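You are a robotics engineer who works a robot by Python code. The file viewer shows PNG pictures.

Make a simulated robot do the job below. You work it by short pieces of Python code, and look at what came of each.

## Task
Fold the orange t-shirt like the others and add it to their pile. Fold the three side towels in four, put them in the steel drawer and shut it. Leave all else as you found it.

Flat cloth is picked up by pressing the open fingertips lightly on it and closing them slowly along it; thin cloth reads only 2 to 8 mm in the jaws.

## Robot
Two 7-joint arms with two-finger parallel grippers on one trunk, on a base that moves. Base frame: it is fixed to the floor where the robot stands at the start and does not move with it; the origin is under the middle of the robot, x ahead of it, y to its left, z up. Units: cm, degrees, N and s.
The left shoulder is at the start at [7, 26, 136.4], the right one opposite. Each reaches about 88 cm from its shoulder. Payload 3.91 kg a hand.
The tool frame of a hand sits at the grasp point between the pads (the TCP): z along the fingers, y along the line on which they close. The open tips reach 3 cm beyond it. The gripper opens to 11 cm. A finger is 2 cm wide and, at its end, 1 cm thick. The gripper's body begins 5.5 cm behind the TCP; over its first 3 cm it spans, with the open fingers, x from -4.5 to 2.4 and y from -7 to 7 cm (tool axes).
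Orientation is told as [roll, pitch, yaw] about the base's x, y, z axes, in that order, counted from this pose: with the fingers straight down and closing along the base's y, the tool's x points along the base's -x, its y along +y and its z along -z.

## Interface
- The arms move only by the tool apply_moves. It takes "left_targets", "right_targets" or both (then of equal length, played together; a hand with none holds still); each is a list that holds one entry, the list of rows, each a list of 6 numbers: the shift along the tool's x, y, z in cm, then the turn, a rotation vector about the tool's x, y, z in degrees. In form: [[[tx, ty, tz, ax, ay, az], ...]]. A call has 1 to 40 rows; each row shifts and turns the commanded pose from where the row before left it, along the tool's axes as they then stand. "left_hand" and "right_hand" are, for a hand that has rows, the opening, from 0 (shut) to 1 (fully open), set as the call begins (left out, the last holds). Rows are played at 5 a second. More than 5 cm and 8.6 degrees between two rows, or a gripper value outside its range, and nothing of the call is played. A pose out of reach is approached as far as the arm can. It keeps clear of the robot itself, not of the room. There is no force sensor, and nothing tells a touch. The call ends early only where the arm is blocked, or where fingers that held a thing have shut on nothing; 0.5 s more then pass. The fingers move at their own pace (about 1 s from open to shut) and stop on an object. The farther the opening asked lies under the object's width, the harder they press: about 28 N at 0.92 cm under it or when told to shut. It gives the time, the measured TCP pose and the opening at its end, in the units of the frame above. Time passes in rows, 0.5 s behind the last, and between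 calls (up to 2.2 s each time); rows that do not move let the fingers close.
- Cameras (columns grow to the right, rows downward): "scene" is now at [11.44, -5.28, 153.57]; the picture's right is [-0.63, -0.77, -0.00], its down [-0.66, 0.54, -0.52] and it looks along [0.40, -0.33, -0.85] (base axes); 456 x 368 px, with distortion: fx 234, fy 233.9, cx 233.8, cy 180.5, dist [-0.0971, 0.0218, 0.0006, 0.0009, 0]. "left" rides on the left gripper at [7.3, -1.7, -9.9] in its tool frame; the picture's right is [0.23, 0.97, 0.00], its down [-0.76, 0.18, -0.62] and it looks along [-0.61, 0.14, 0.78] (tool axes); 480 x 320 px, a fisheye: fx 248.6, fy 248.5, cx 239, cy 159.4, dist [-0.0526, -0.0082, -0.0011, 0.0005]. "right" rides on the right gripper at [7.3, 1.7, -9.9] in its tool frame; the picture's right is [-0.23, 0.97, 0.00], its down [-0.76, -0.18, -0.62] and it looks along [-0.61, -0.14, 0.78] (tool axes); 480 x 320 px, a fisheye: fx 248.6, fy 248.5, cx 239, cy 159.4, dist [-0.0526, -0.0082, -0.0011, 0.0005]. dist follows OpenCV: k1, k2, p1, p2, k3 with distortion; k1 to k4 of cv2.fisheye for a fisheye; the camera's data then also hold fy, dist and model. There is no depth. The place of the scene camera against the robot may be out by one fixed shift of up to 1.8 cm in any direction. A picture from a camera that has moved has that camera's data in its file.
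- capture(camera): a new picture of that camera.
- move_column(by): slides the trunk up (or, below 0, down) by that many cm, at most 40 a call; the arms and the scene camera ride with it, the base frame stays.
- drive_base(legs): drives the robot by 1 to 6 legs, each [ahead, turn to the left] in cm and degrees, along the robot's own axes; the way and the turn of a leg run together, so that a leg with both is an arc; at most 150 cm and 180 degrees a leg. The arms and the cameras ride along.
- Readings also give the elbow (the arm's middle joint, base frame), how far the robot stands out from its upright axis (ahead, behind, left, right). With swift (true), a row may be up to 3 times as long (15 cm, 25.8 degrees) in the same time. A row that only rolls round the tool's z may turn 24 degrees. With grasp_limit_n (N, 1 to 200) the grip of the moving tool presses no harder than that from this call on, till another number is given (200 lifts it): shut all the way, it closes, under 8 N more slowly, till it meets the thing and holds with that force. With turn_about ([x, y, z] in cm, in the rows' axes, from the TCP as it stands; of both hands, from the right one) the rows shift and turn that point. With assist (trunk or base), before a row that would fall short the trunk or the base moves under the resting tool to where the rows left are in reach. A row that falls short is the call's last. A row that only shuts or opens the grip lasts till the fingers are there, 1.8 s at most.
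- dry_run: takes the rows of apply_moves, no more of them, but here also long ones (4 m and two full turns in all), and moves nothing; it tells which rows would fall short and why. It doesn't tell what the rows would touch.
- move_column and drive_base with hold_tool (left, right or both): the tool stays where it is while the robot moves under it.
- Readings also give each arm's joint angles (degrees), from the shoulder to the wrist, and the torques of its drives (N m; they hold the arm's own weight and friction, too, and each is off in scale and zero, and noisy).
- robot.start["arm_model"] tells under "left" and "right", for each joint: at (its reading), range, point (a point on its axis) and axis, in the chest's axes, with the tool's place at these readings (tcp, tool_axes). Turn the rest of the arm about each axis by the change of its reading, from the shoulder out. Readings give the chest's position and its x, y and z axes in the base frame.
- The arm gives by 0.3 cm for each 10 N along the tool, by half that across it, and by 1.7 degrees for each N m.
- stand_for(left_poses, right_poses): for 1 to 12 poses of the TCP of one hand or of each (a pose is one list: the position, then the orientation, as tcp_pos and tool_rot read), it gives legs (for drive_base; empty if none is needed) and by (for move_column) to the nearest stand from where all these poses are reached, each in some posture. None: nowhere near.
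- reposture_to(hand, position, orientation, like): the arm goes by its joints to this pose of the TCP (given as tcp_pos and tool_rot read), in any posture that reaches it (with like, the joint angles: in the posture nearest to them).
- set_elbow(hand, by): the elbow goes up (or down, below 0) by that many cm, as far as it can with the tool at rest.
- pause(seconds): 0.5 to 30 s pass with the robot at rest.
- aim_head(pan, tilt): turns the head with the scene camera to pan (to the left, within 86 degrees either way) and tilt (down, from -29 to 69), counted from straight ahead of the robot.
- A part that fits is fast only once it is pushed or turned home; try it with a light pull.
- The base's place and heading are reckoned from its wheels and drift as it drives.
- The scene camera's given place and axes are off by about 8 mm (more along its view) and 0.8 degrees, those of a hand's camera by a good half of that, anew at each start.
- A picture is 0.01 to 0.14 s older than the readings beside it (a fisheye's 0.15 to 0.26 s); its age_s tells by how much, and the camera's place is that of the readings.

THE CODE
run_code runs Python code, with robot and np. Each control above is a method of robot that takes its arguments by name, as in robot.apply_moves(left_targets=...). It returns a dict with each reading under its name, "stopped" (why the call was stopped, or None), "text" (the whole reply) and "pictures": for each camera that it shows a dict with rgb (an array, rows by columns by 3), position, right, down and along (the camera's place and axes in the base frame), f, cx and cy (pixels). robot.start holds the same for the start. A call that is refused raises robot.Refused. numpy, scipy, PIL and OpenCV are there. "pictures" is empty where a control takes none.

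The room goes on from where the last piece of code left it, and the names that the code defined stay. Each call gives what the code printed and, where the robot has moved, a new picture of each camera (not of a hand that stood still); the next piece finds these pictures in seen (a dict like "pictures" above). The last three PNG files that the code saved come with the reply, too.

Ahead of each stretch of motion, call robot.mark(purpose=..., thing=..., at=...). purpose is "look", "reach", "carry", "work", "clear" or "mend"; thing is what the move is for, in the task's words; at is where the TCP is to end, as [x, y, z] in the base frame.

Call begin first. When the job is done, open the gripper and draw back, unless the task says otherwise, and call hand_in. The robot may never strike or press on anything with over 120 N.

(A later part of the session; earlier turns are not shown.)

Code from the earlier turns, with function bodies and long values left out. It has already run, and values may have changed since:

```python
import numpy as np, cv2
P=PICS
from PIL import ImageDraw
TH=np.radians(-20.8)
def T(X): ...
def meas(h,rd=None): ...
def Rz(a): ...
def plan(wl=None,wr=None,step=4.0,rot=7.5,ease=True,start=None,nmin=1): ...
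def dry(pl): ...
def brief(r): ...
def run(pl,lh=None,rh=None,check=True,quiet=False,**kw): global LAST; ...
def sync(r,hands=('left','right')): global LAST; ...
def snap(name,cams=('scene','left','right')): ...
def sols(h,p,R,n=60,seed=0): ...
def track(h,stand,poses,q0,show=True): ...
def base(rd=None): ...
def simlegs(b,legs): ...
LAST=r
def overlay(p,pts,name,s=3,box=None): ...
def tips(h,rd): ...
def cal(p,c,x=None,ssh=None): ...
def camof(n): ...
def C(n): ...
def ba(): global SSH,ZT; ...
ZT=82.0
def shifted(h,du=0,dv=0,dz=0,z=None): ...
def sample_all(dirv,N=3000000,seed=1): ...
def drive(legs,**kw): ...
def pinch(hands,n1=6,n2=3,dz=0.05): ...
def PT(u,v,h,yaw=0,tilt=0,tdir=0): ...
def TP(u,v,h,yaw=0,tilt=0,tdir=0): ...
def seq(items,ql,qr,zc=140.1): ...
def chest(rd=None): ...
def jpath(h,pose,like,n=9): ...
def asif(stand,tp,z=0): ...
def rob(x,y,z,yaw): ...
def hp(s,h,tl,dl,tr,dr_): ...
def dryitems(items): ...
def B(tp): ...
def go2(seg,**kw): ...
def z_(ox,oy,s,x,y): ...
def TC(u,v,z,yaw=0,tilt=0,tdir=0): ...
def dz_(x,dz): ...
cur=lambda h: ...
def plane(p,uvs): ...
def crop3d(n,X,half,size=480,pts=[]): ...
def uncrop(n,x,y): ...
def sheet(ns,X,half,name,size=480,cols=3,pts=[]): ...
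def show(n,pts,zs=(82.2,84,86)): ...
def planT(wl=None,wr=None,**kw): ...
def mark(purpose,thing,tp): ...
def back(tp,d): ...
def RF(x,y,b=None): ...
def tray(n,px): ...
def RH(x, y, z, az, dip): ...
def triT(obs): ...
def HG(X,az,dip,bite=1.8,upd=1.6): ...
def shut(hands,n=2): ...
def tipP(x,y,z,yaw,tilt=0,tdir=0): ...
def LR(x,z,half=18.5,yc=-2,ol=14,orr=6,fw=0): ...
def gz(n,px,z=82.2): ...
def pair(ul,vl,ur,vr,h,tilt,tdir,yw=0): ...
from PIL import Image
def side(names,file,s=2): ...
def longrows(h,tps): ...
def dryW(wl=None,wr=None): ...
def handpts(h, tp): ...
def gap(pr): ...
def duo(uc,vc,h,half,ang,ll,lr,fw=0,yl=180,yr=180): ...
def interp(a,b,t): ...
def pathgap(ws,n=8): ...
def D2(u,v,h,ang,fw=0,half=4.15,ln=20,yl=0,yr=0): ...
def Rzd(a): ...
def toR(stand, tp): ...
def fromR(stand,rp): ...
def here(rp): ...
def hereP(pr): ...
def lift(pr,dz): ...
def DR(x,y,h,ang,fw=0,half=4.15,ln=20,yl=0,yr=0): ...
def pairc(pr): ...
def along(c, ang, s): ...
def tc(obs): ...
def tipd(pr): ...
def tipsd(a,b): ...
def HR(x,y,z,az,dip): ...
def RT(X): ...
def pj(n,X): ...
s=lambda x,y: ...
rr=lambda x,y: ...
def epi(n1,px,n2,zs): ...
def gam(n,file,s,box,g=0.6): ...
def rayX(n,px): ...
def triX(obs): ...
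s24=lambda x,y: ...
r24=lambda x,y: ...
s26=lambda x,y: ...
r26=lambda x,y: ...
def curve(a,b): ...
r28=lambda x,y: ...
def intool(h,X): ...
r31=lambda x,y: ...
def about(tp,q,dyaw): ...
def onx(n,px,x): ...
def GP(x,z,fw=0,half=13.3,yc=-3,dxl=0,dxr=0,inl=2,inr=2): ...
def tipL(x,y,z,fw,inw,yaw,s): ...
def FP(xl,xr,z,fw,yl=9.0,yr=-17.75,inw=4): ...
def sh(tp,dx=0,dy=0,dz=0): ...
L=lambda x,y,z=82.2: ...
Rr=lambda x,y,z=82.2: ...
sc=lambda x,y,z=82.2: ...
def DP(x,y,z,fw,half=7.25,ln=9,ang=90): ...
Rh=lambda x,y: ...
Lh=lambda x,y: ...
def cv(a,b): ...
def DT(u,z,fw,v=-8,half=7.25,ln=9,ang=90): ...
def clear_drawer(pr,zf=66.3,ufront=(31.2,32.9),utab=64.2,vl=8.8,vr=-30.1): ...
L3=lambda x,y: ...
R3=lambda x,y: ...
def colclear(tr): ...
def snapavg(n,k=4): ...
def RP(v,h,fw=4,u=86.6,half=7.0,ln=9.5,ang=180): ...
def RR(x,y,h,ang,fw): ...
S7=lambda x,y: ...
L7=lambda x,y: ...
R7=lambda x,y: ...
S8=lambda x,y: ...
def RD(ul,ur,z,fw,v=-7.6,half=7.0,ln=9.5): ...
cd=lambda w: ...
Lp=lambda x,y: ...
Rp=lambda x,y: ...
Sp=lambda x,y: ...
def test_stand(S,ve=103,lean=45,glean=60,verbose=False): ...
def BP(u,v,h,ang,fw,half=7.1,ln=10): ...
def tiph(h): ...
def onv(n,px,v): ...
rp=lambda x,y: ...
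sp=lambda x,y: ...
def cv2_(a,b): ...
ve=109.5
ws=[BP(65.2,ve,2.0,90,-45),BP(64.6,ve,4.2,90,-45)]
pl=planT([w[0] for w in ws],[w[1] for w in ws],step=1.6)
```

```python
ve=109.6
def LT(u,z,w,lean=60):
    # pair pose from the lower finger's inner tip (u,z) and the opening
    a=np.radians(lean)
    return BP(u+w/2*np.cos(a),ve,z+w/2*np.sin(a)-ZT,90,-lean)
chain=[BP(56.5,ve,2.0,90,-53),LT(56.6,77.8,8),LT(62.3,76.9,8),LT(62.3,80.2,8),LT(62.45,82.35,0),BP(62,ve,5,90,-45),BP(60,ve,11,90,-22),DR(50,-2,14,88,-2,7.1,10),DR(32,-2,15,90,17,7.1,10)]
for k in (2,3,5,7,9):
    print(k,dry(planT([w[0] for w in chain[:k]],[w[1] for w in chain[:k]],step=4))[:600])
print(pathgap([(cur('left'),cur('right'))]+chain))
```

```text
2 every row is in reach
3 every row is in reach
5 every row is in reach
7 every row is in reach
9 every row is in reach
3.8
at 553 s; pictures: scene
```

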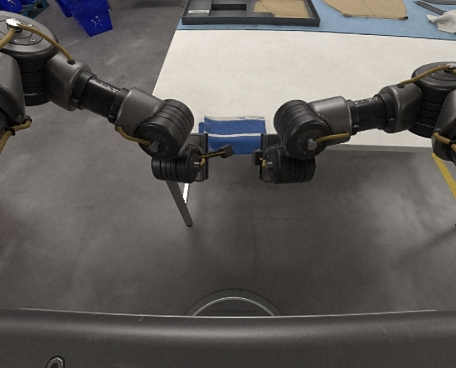

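```python
ws=[BP(56.5,ve,2.0,90,-53),LT(57.2,77.4,8)]
mark('reach','blue side towel',LT(62.3,76.9,8)[0])
r=run(planT([w[0] for w in ws],[w[1] for w in ws],step=2.5,rot=5),lh=8,rh=8)
snapavg('c3')
gam('c3l','a.png',3,(0,0,480,320),0.7);gam('c3r','b.png',3,(0,0,480,320),0.7)
```

```text
t 554.6 stop None | base [39.55, 101.2, -19.6] chest 120.7
 left uvz [ 56.82 117.23  82.28] err [ 0.18  0.01 -0.06] 0.3deg w 8.02 elb [ 45. 136. 118.] q [  90    3 -147  106  -15  -72 -106]
 right uvz [ 56.82 102.01  82.25] err [ 0.18  0.04 -0.09] 0.3deg w 8.02 elb [ 46.  82. 117.] q [  88    6 -141  106  -21  -74   74]
at 555 s; pictures: scene, right, left, a.png, b.png
```

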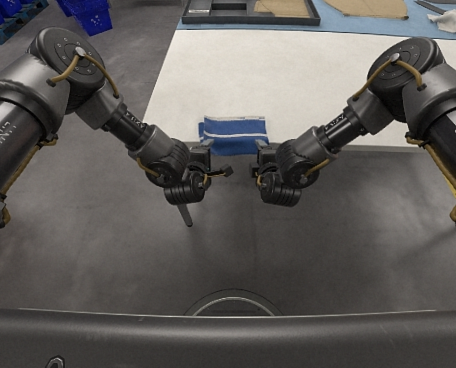

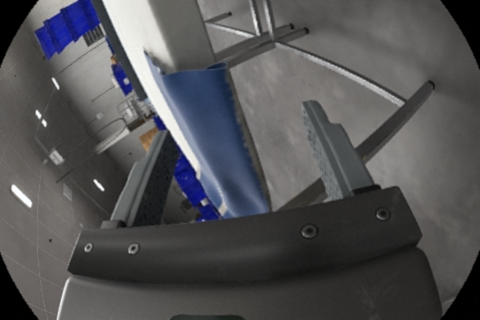

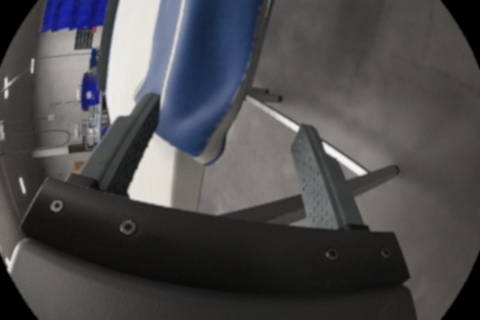

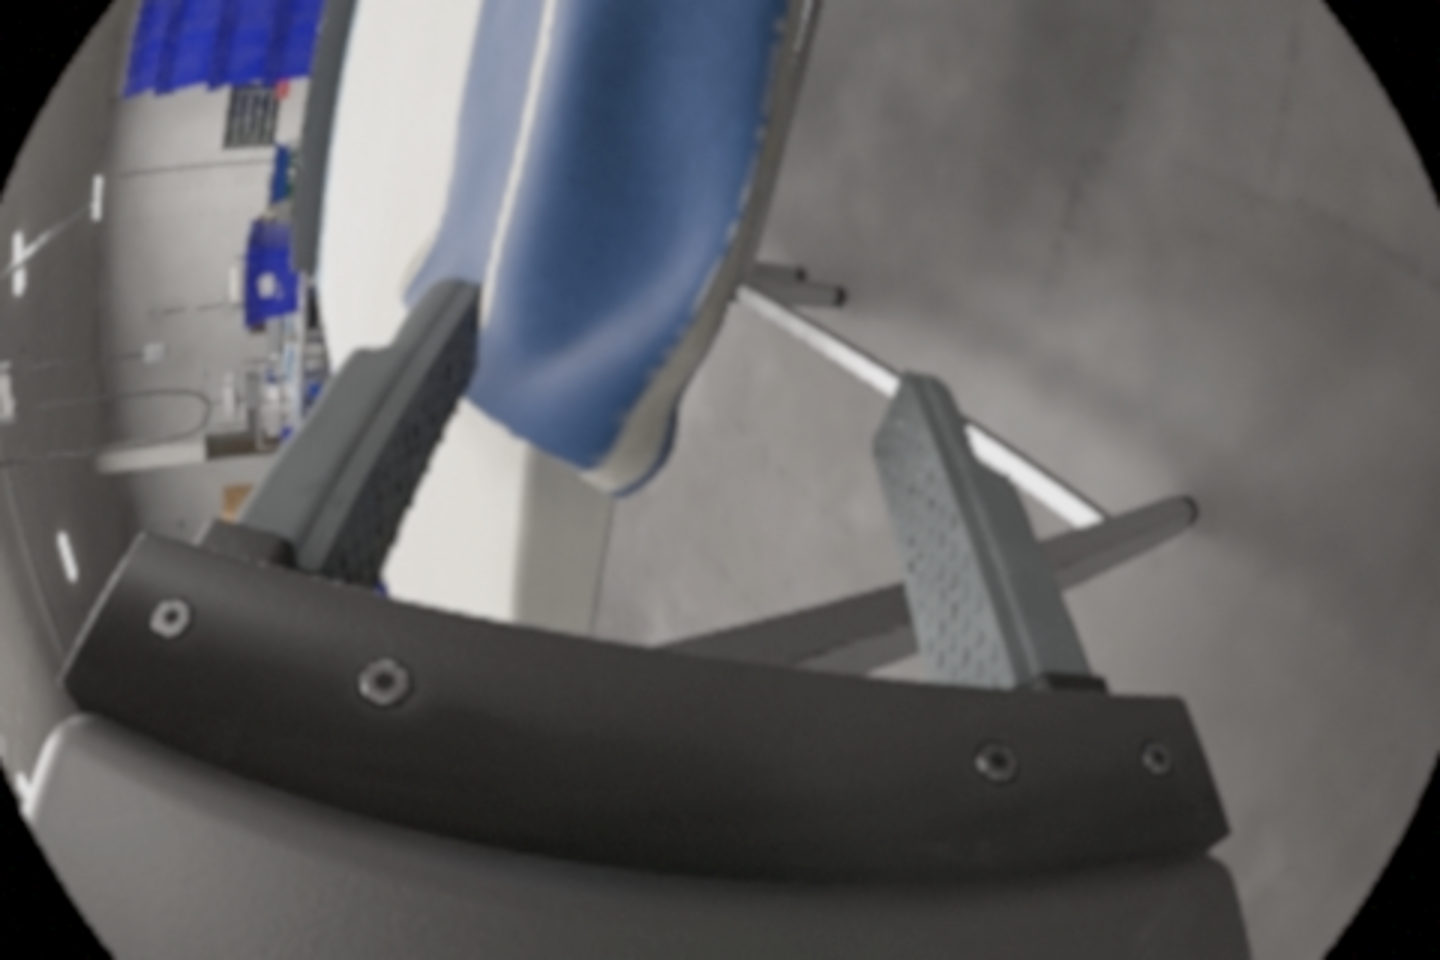

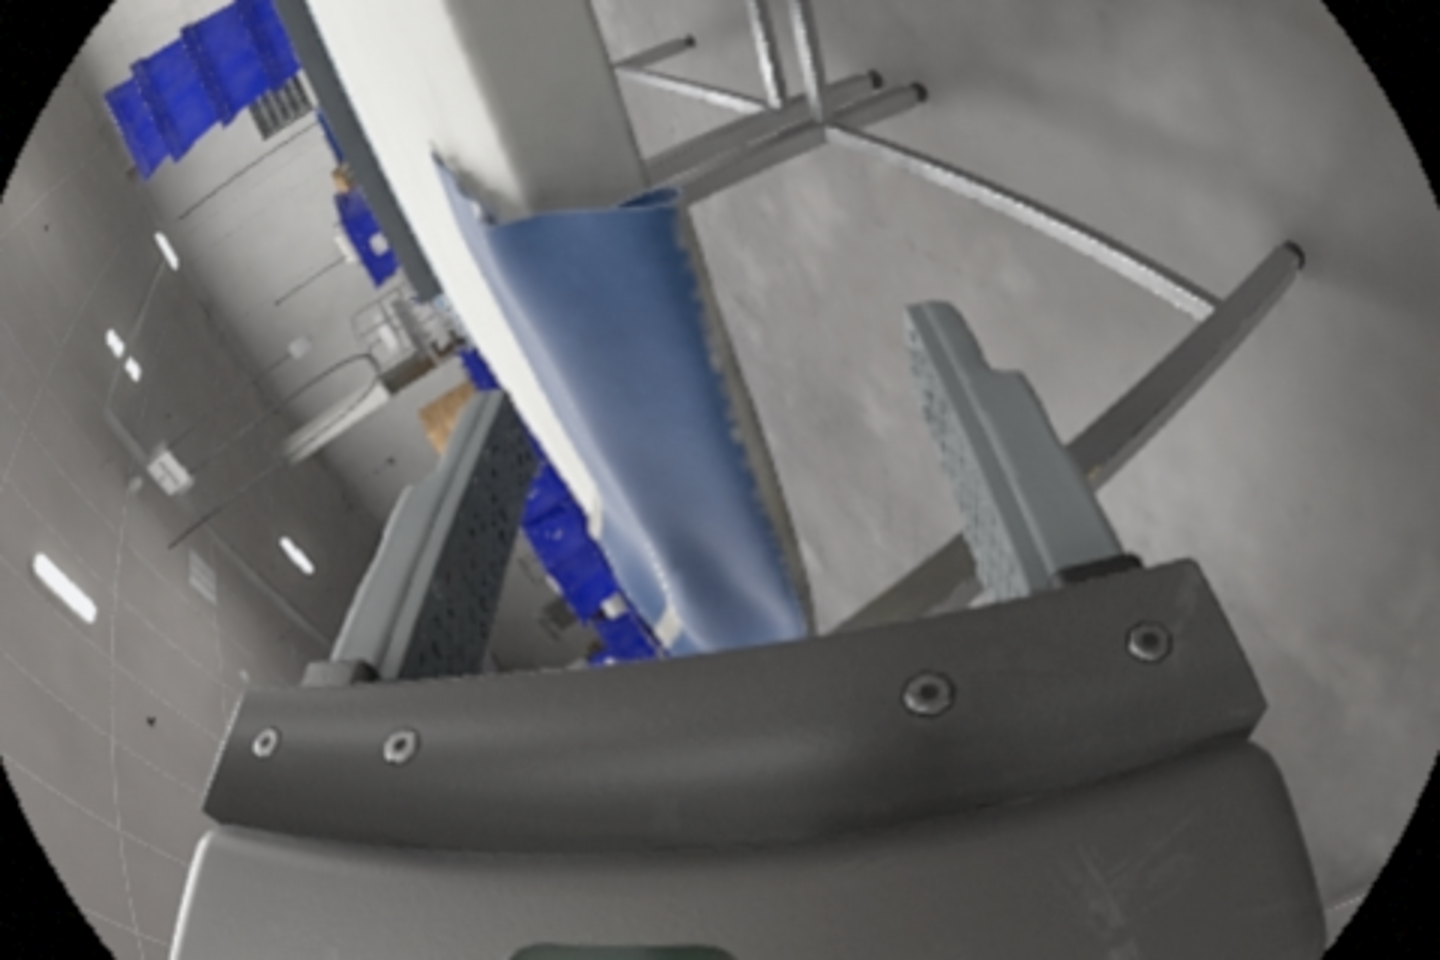

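```python
def line(n,px,us=(59.5,60.5,61.5,62.5)):
    o,d=tray(n,np.array(px)/3)
    return [(o+d*(u-o[0])/d[0]).round(1) for u in us]
for px in [(690,210),(720,310),(770,460),(810,600)]: print('r',px,line('c3r',px))
for px in [(822,5),(755,250),(700,360),(676,440),(620,495)]: print('l',px,line('c3l',px))
print('top l',[onv('c3l',np.array(px)/3,v) for px,v in [((470,400),120),((405,300),120.2),((590,470),120)]])
print('top r',[onv('c3r',np.array(px)/3,v) for px,v in [((497,225),99.5),((680,195),99.3),((620,208),99.3),((670,655),120),((592,520),120.2)]])
print('edge',gz('c3l',(526/3,450/3),82),gz('c3l',(515/3,620/3),82),gz('c3r',(528/3,200/3),82),gz('c3r',(450/3,10/3),82))
print('edgeb',gz('c3l',(610/3,520/3),79),gz('c3r',(648/3,180/3),79))
print(triT([('c3r',(681/3,195/3)),('c2r',(240,33)),]),triT([('c3l',(590/3,470/3)),('c1l',(310,178))]))
```

```text
r (690, 210) [array([59.5, 98.9, 80. ]), array([60.5, 99.5, 79.6]), array([ 61.5, 100. ,  79.2]), array([ 62.5, 100.6,  78.7])]
r (720, 310) [array([ 59.5, 101.2,  80. ]), array([ 60.5, 102. ,  79.6]), array([ 61.5, 102.7,  79.1]), array([ 62.5, 103.5,  78.7])]
r (770, 460) [array([ 59.5, 105.7,  79.8]), array([ 60.5, 106.9,  79.4]), array([ 61.5, 108.1,  78.9]), array([ 62.5, 109.2,  78.5])]
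r (810, 600) [array([ 59.5, 112.2,  79.7]), array([ 60.5, 114. ,  79.2]), array([ 61.5, 115.8,  78.8]), array([ 62.5, 117.5,  78.3])]
l (822, 5) [array([ 59.5, 109.5,  79.6]), array([ 60.5, 109.3,  78.8]), array([ 61.5, 109. ,  78. ]), array([ 62.5, 108.8,  77.3])]
l (755, 250) [array([ 59.5, 114.5,  79.7]), array([ 60.5, 114.7,  78.9]), array([ 61.5, 114.9,  78.2]), array([ 62.5, 115.1,  77.4])]
l (700, 360) [array([ 59.5, 116.8,  80.3]), array([ 60.5, 117.2,  79.6]), array([ 61.5, 117.6,  78.9]), array([ 62.5, 118. ,  78.2])]
l (676, 440) [array([ 59.5, 118.5,  80.5]), array([ 60.5, 119.1,  79.8]), array([ 61.5, 119.6,  79.1]), array([ 62.5, 120.2,  78.4])]
l (620, 495) [array([ 59.5, 119.7,  81.5]), array([ 60.5, 120.3,  80.9]), array([ 61.5, 121. ,  80.3]), array([ 62.5, 121.7,  79.7])]
top l [array([ 64.91, 120.  ,  83.13]), array([ 73.95, 120.2 ,  83.26]), array([ 61.09, 120.  ,  81.43])]
top r [array([64.36, 99.5 , 82.52]), array([60.93, 99.3 , 79.52]), array([61.61, 99.3 , 80.54]), array([ 65.58, 120.  ,  83.8 ]), array([ 74.95, 120.2 ,  83.14])]
edge [ 63.49 120.76  82.  ] [ 63.13 125.93  82.  ] [62.54 98.59 82.  ] [62.62 94.17 82.  ]
edgeb [ 63.94 123.51  79.  ] [63.69 99.97 79.  ]
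(array([60.64, 99.34, 79.58]), array([0.16, 0.16])) (array([ 60.33, 119.48,  81.83]), array([0.04, 0.04]))
at 555 s; pictures: none, as the robot has not moved
```

```python
ws=[LT(60.6,77.4,8),LT(62.15,77.5,8),LT(62.3,78.6,8),LT(62.3,80.2,8)]
mark('reach','blue side towel',ws[-1][0])
r=run(planT([w[0] for w in ws],[w[1] for w in ws],step=1.1,rot=5))
snapavg('c4')
gam('c4l','a.png',3,(0,0,480,320),0.7);gam('c4r','b.png',3,(0,0,480,320),0.7)
```

```text
t 556.7 stop None | base [39.55, 101.2, -19.6] chest 120.7
 left uvz [ 61.94 117.23  85.06] err [ 0.19  0.01 -0.08] 0.3deg w 8.02 elb [ 45. 141. 118.] q [  90   10 -137  101  -10  -64 -122]
 right uvz [ 61.95 102.    85.01] err [ 0.21  0.02 -0.13] 0.2deg w 8.02 elb [ 46.  78. 118.] q [  88   12 -135  102  -14  -66   60]
at 557 s; pictures: scene, right, left, a.png, b.png
```

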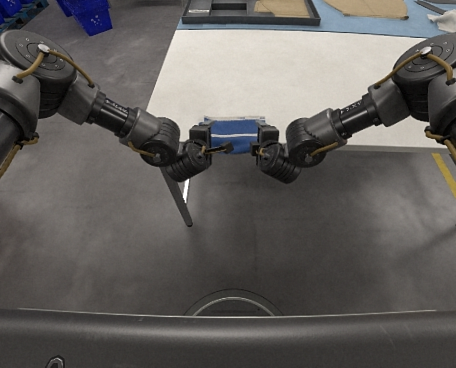

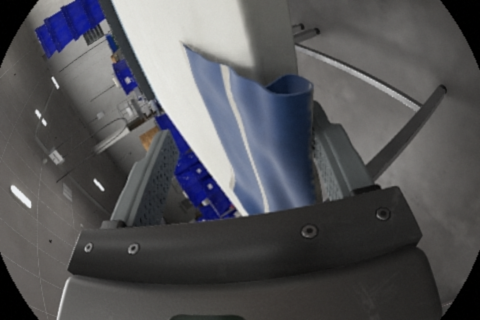

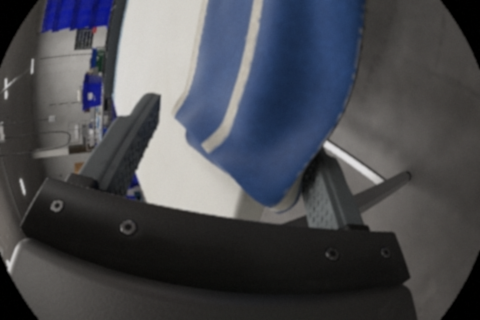

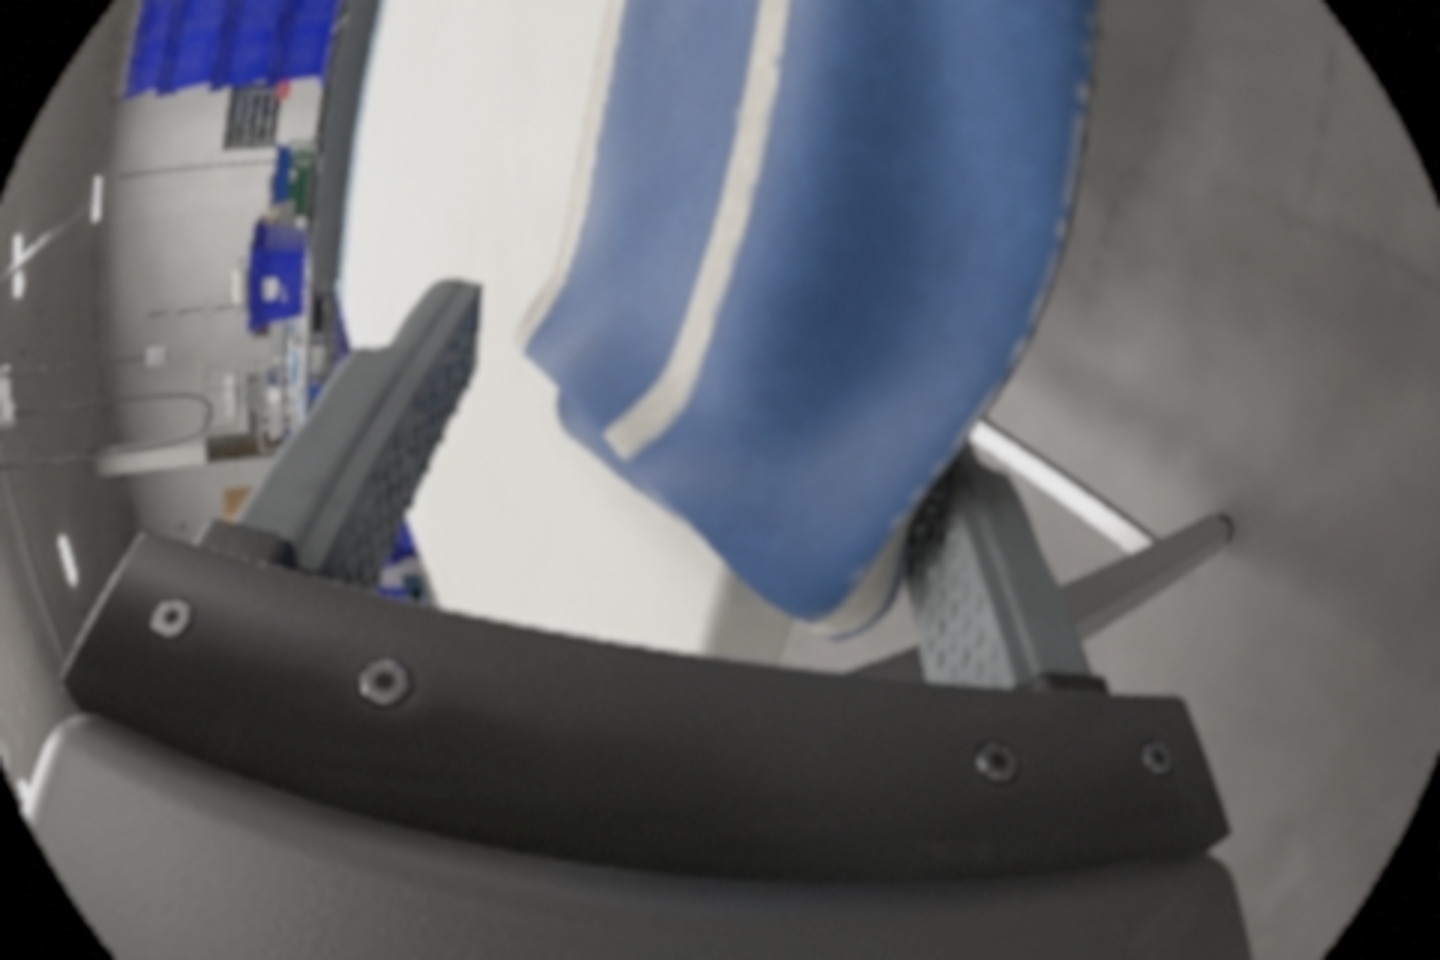

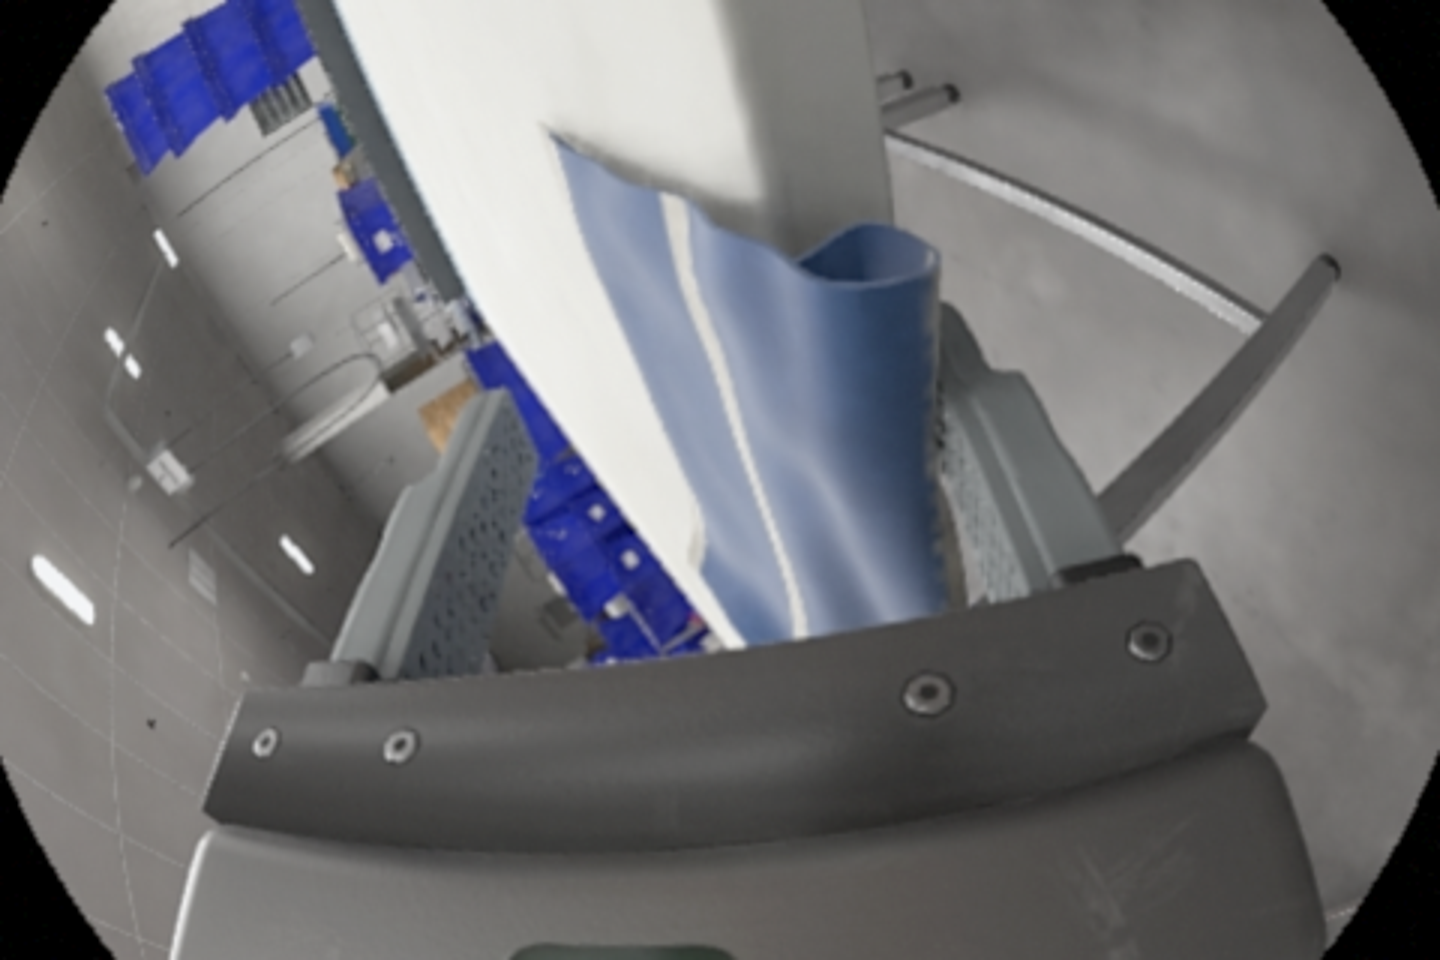

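```python
for px in [(700,210),(760,245),(800,265),(850,285),(900,287),(937,265),(905,233),(860,225),(825,248)]:
    print(px,onv('c4r',np.array(px)/3,99.3))
for px in [(680,520),(750,590),(810,622),(840,637),(890,600),(903,560)]:
    print('l',px,onv('c4l',np.array(px)/3,119.6),onv('c4l',np.array(px)/3,120.5))
for h,n in (('left','c4l'),('right','c4r')):
    p,R=meas(h);p=T(p);R=Rz(-np.degrees(TH))@R
    sgn=1 if R[2,1]<0 else -1
    im=Image.fromarray(P[n]['rgb']).resize((1440,960),Image.BICUBIC);d=ImageDraw.Draw(im)
    for z in (3,2,1,0,-1,-2):
        a,b=[pj(n,p+R@np.array([x,sgn*4.0,z]))*3 for x in (-1,1)]
        d.line([tuple(a),tuple(b)],fill=(255,0,0));d.text(tuple(b),str(3-z),fill=(255,255,0))
    im.crop((650,150,1150,700)).resize((1000,1100)).save(h+'.png')
```

```text
(700, 210) [65.19 99.3  82.38]
(760, 245) [63.2 99.3 82.4]
(800, 265) [62.19 99.3  82.34]
(850, 285) [61.19 99.3  82.17]
(900, 287) [60.61 99.3  81.69]
(937, 265) [60.62 99.3  80.89]
(905, 233) [61.66 99.3  80.57]
(860, 225) [62.4 99.3 80.9]
(825, 248) [62.28 99.3  81.76]
l (680, 520) [ 63.45 119.6   83.56] [ 64.64 120.5   82.66]
l (750, 590) [ 61.16 119.6   83.45] [ 62.08 120.5   82.54]
l (810, 622) [ 60.08 119.6   82.92] [ 60.86 120.5   81.95]
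l (840, 637) [ 59.57 119.6   82.65] [ 60.29 120.5   81.64]
l (890, 600) [ 60.06 119.6   80.93] [ 60.83 120.5   79.71]
l (903, 560) [ 61.  119.6  79.6] [ 61.9  120.5   78.23]
at 557 s; pictures: left.png, right.png
```

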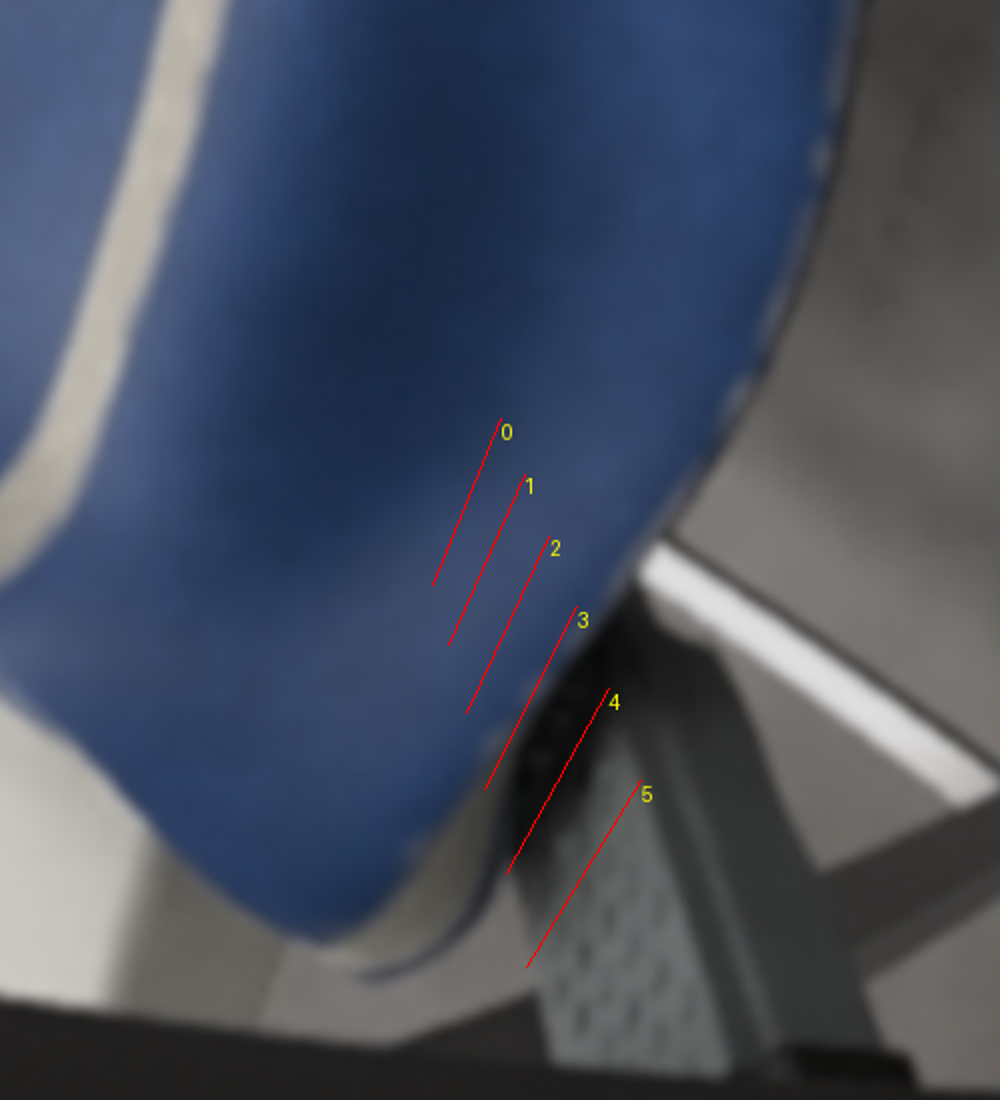

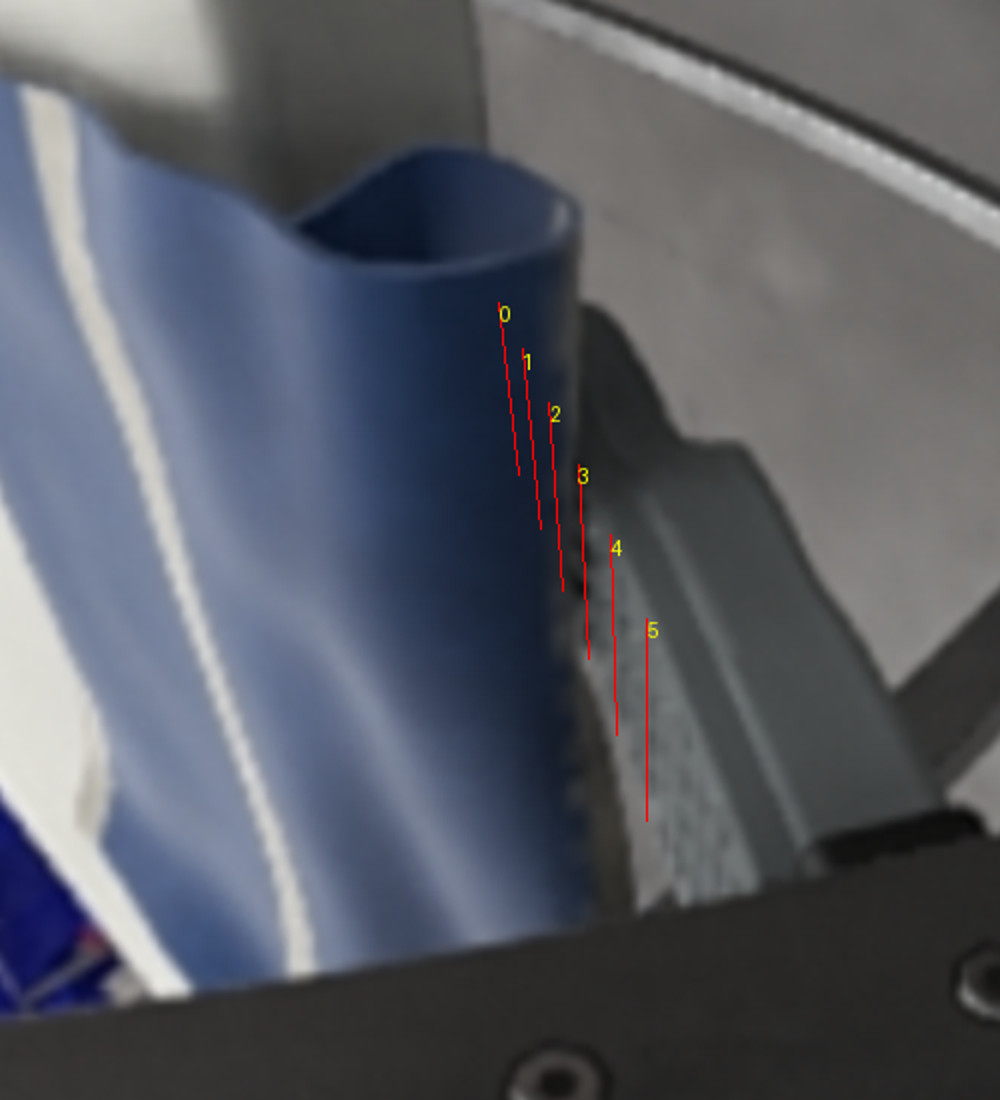

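```python
g=LT(62.1,82.35,0)
mark('reach','blue side towel',g[0])
a=(cur('left'),cur('right'))
ts=np.clip(np.arange(1,33)/27,0,1)
pl={'left':[B(interp(a[0],g[0],t)) for t in ts],'right':[B(interp(a[1],g[1],t)) for t in ts]}
r=run(pl,lh=0,rh=0,grasp_limit_n=7)
snap('c5')
gam('c5l','a.png',3,(0,0,480,320),0.7);gam('c5r','b.png',3,(0,0,480,320),0.7)
```

```text
t 568.1 stop None | base [39.55, 101.2, -19.6] chest 120.6
 left uvz [ 59.58 117.18  83.94] err [ 0.04 -0.04  0.11] 0.4deg w 0.44 elb [ 44. 142. 116.] q [  86   12 -136  104   -4  -69 -130]
 right uvz [ 59.7  102.05  83.9 ] err [0.16 0.07 0.07] 0.4deg w 1.56 elb [ 45.  77. 116.] q [  86   13 -134  104  -12  -70   55]
at 568 s; pictures: scene, right, left, a.png, b.png
```

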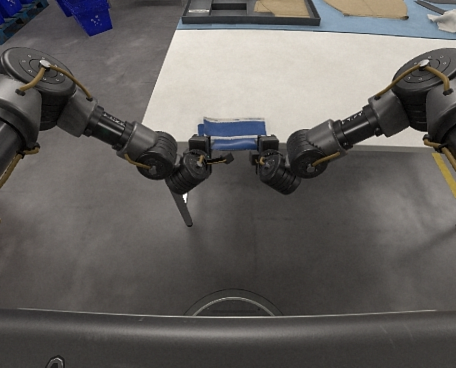

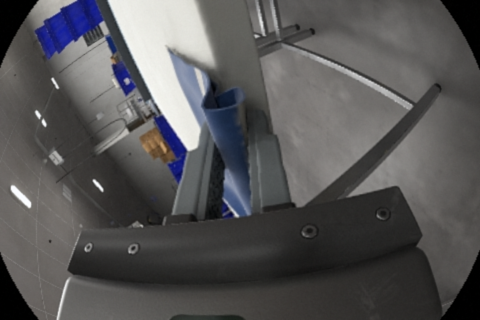

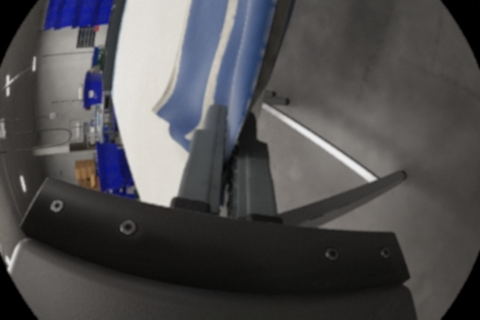

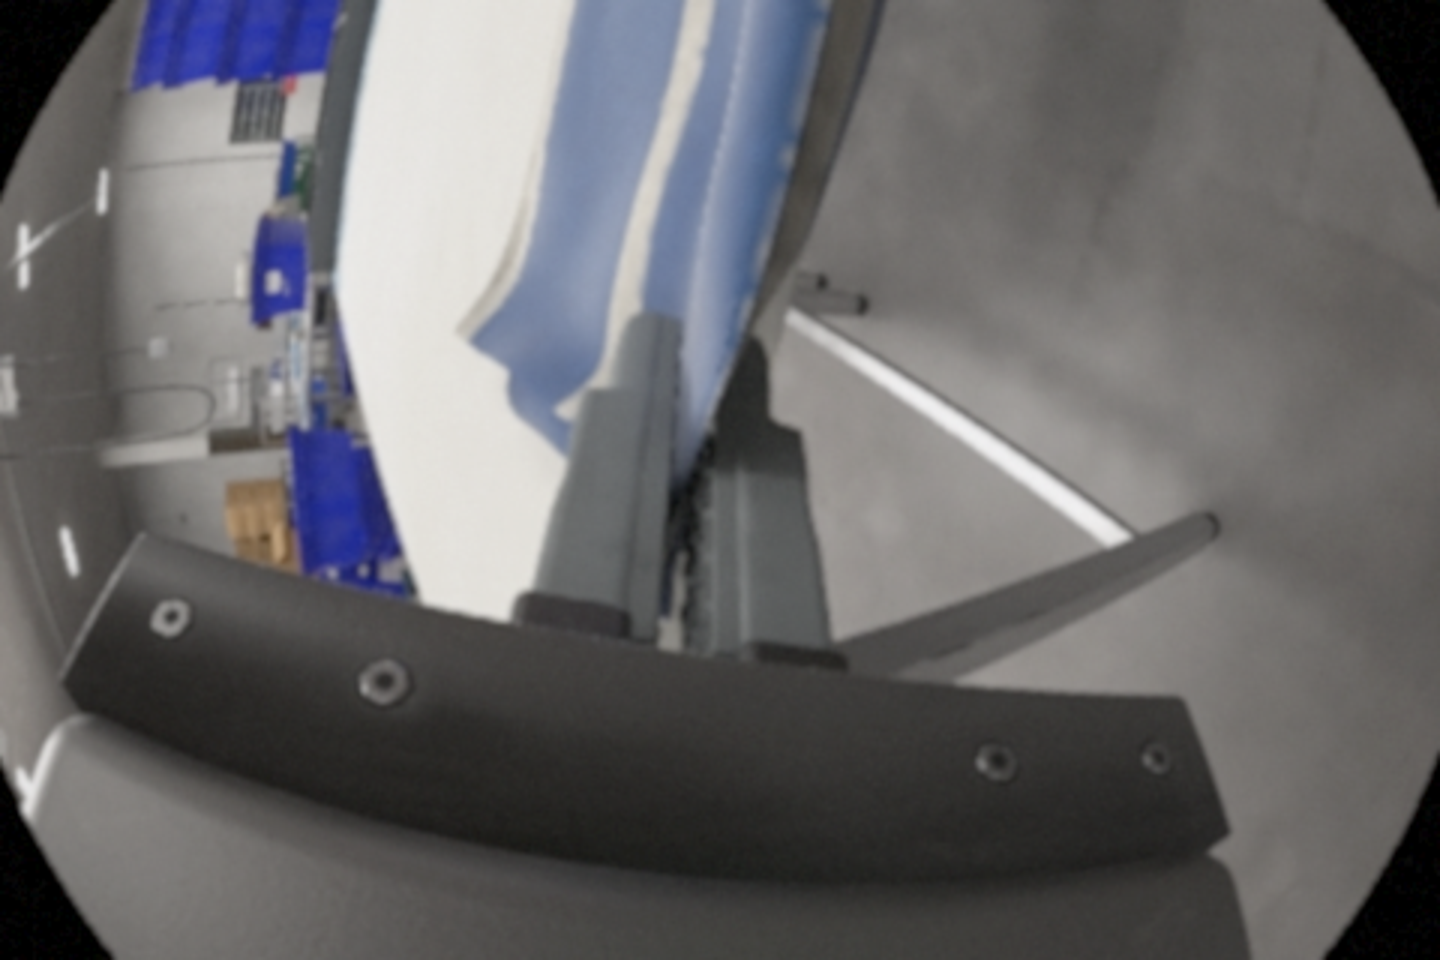

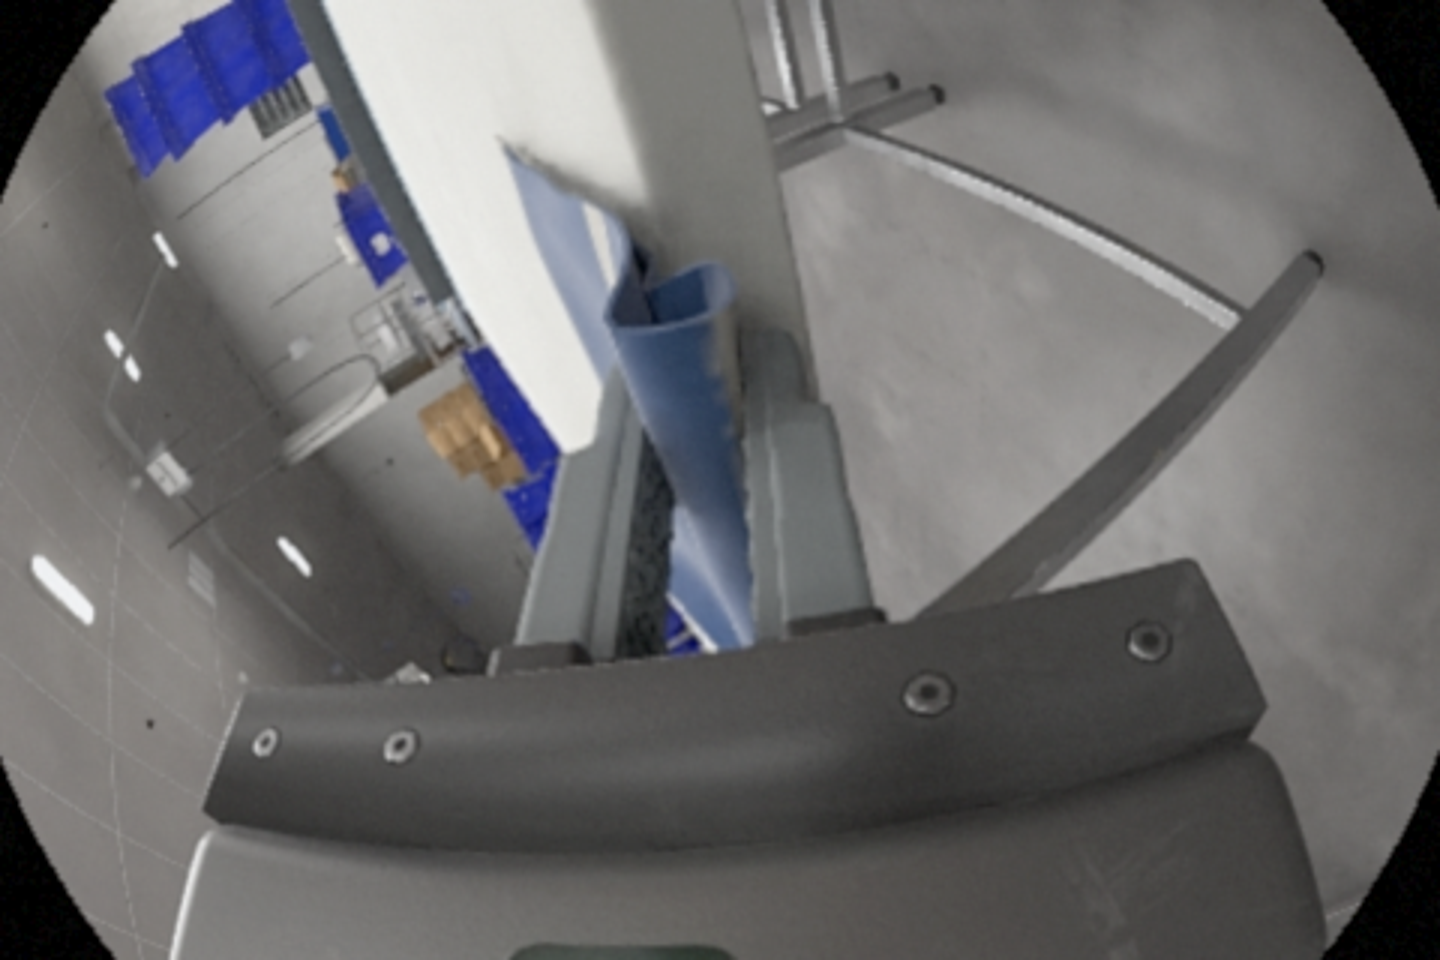

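```python
r=run({h:[shifted(h,dz=0.1)]*3 for h in ('left','right')},lh=0,rh=0,grasp_limit_n=200,check=False)
snapavg('c6')
gam('c6l','a.png',3,(0,0,480,320),0.7);gam('c6r','b.png',3,(0,0,480,320),0.7);gam('c6s','c.png',6,(160,95,310,195),0.8)
```

```text
t 569.2 stop None | base [39.55, 101.2, -19.6] chest 120.6
 left uvz [ 59.66 117.16  84.07] err [ 0.12 -0.06  0.14] 0.3deg w 0.37 elb [ 44. 142. 116.] q [  86   13 -136  104   -5  -69 -130]
 right uvz [ 59.67 102.05  83.96] err [0.13 0.07 0.03] 0.3deg w 1.39 elb [ 45.  77. 116.] q [  86   13 -134  104  -12  -70   55]
at 569 s; pictures: scene, a.png, b.png, c.png
```

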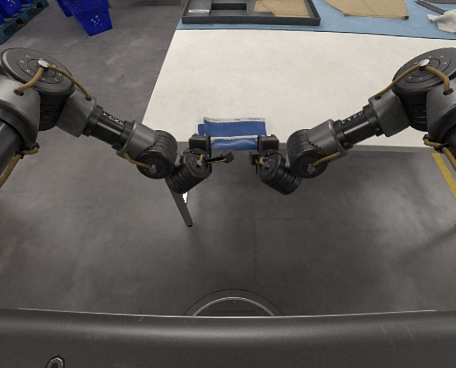

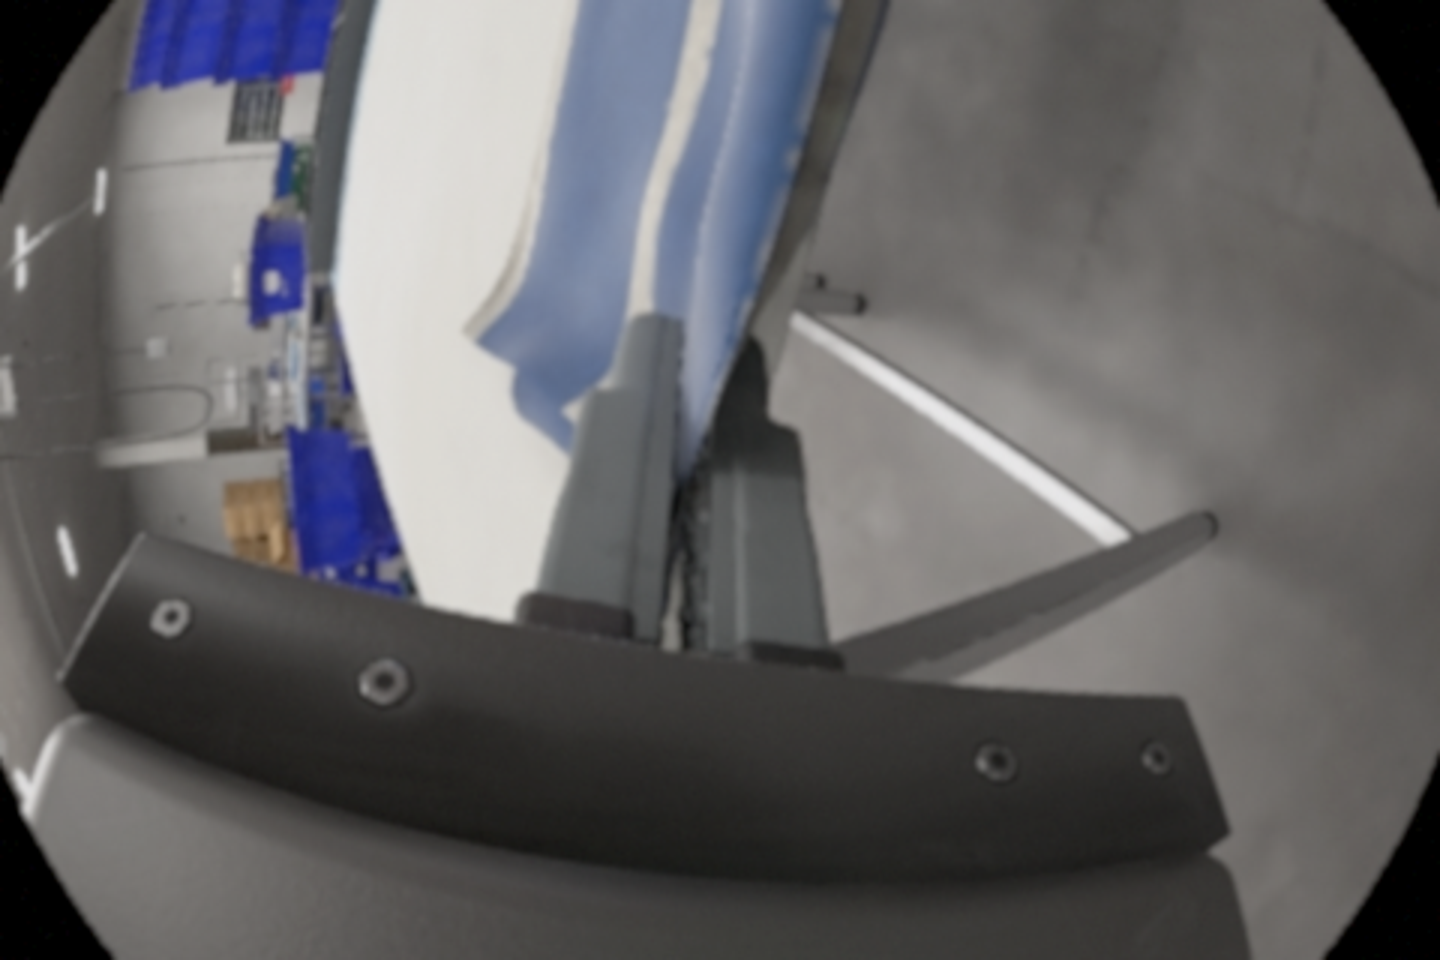

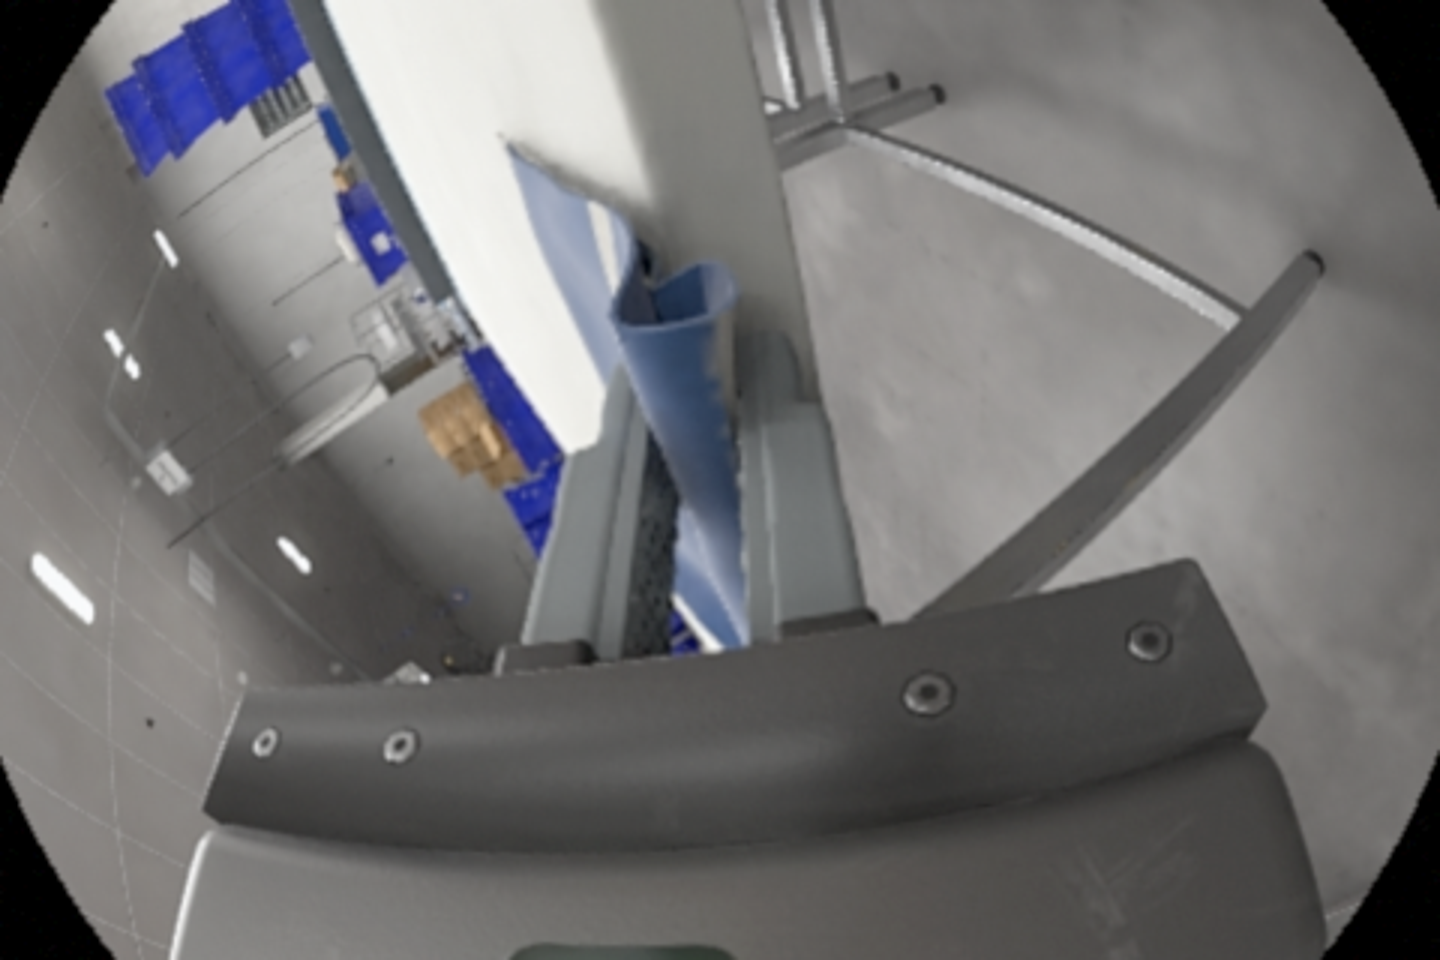

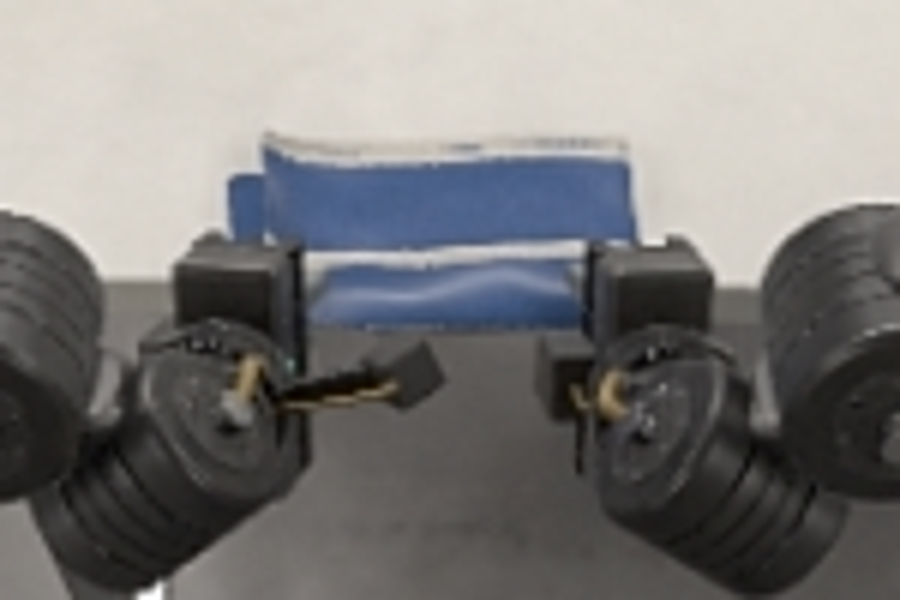

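```python
ws=[BP(62.3,ve,2.5,90,-54),BP(62.8,ve,7,90,-38)]
mark('carry','blue side towel',ws[-1][0])
r=run(planT([w[0] for w in ws],[w[1] for w in ws],step=1.6,rot=5))
snapavg('c7')
gam('c7l','a.png',3,(0,0,480,320),0.7);gam('c7r','b.png',3,(0,0,480,320),0.7);gam('c7s','c.png',6,(160,95,310,195),0.8)
```

```text
t 570.9 stop None | base [39.55, 101.2, -19.6] chest 120.7
 left uvz [ 61.05 117.23  91.35] err [0.07 0.01 0.02] 0.0deg w 0.37 elb [ 44. 145. 118.] q [  87   19 -102  102  -58  -40 -110]
 right uvz [ 61.1  102.03  91.4 ] err [0.12 0.05 0.07] 0.2deg w 1.39 elb [ 45.  74. 118.] q [  87   20 -101  103  -61  -41   73]
at 571 s; pictures: scene, right, left, a.png, b.png, c.png
```

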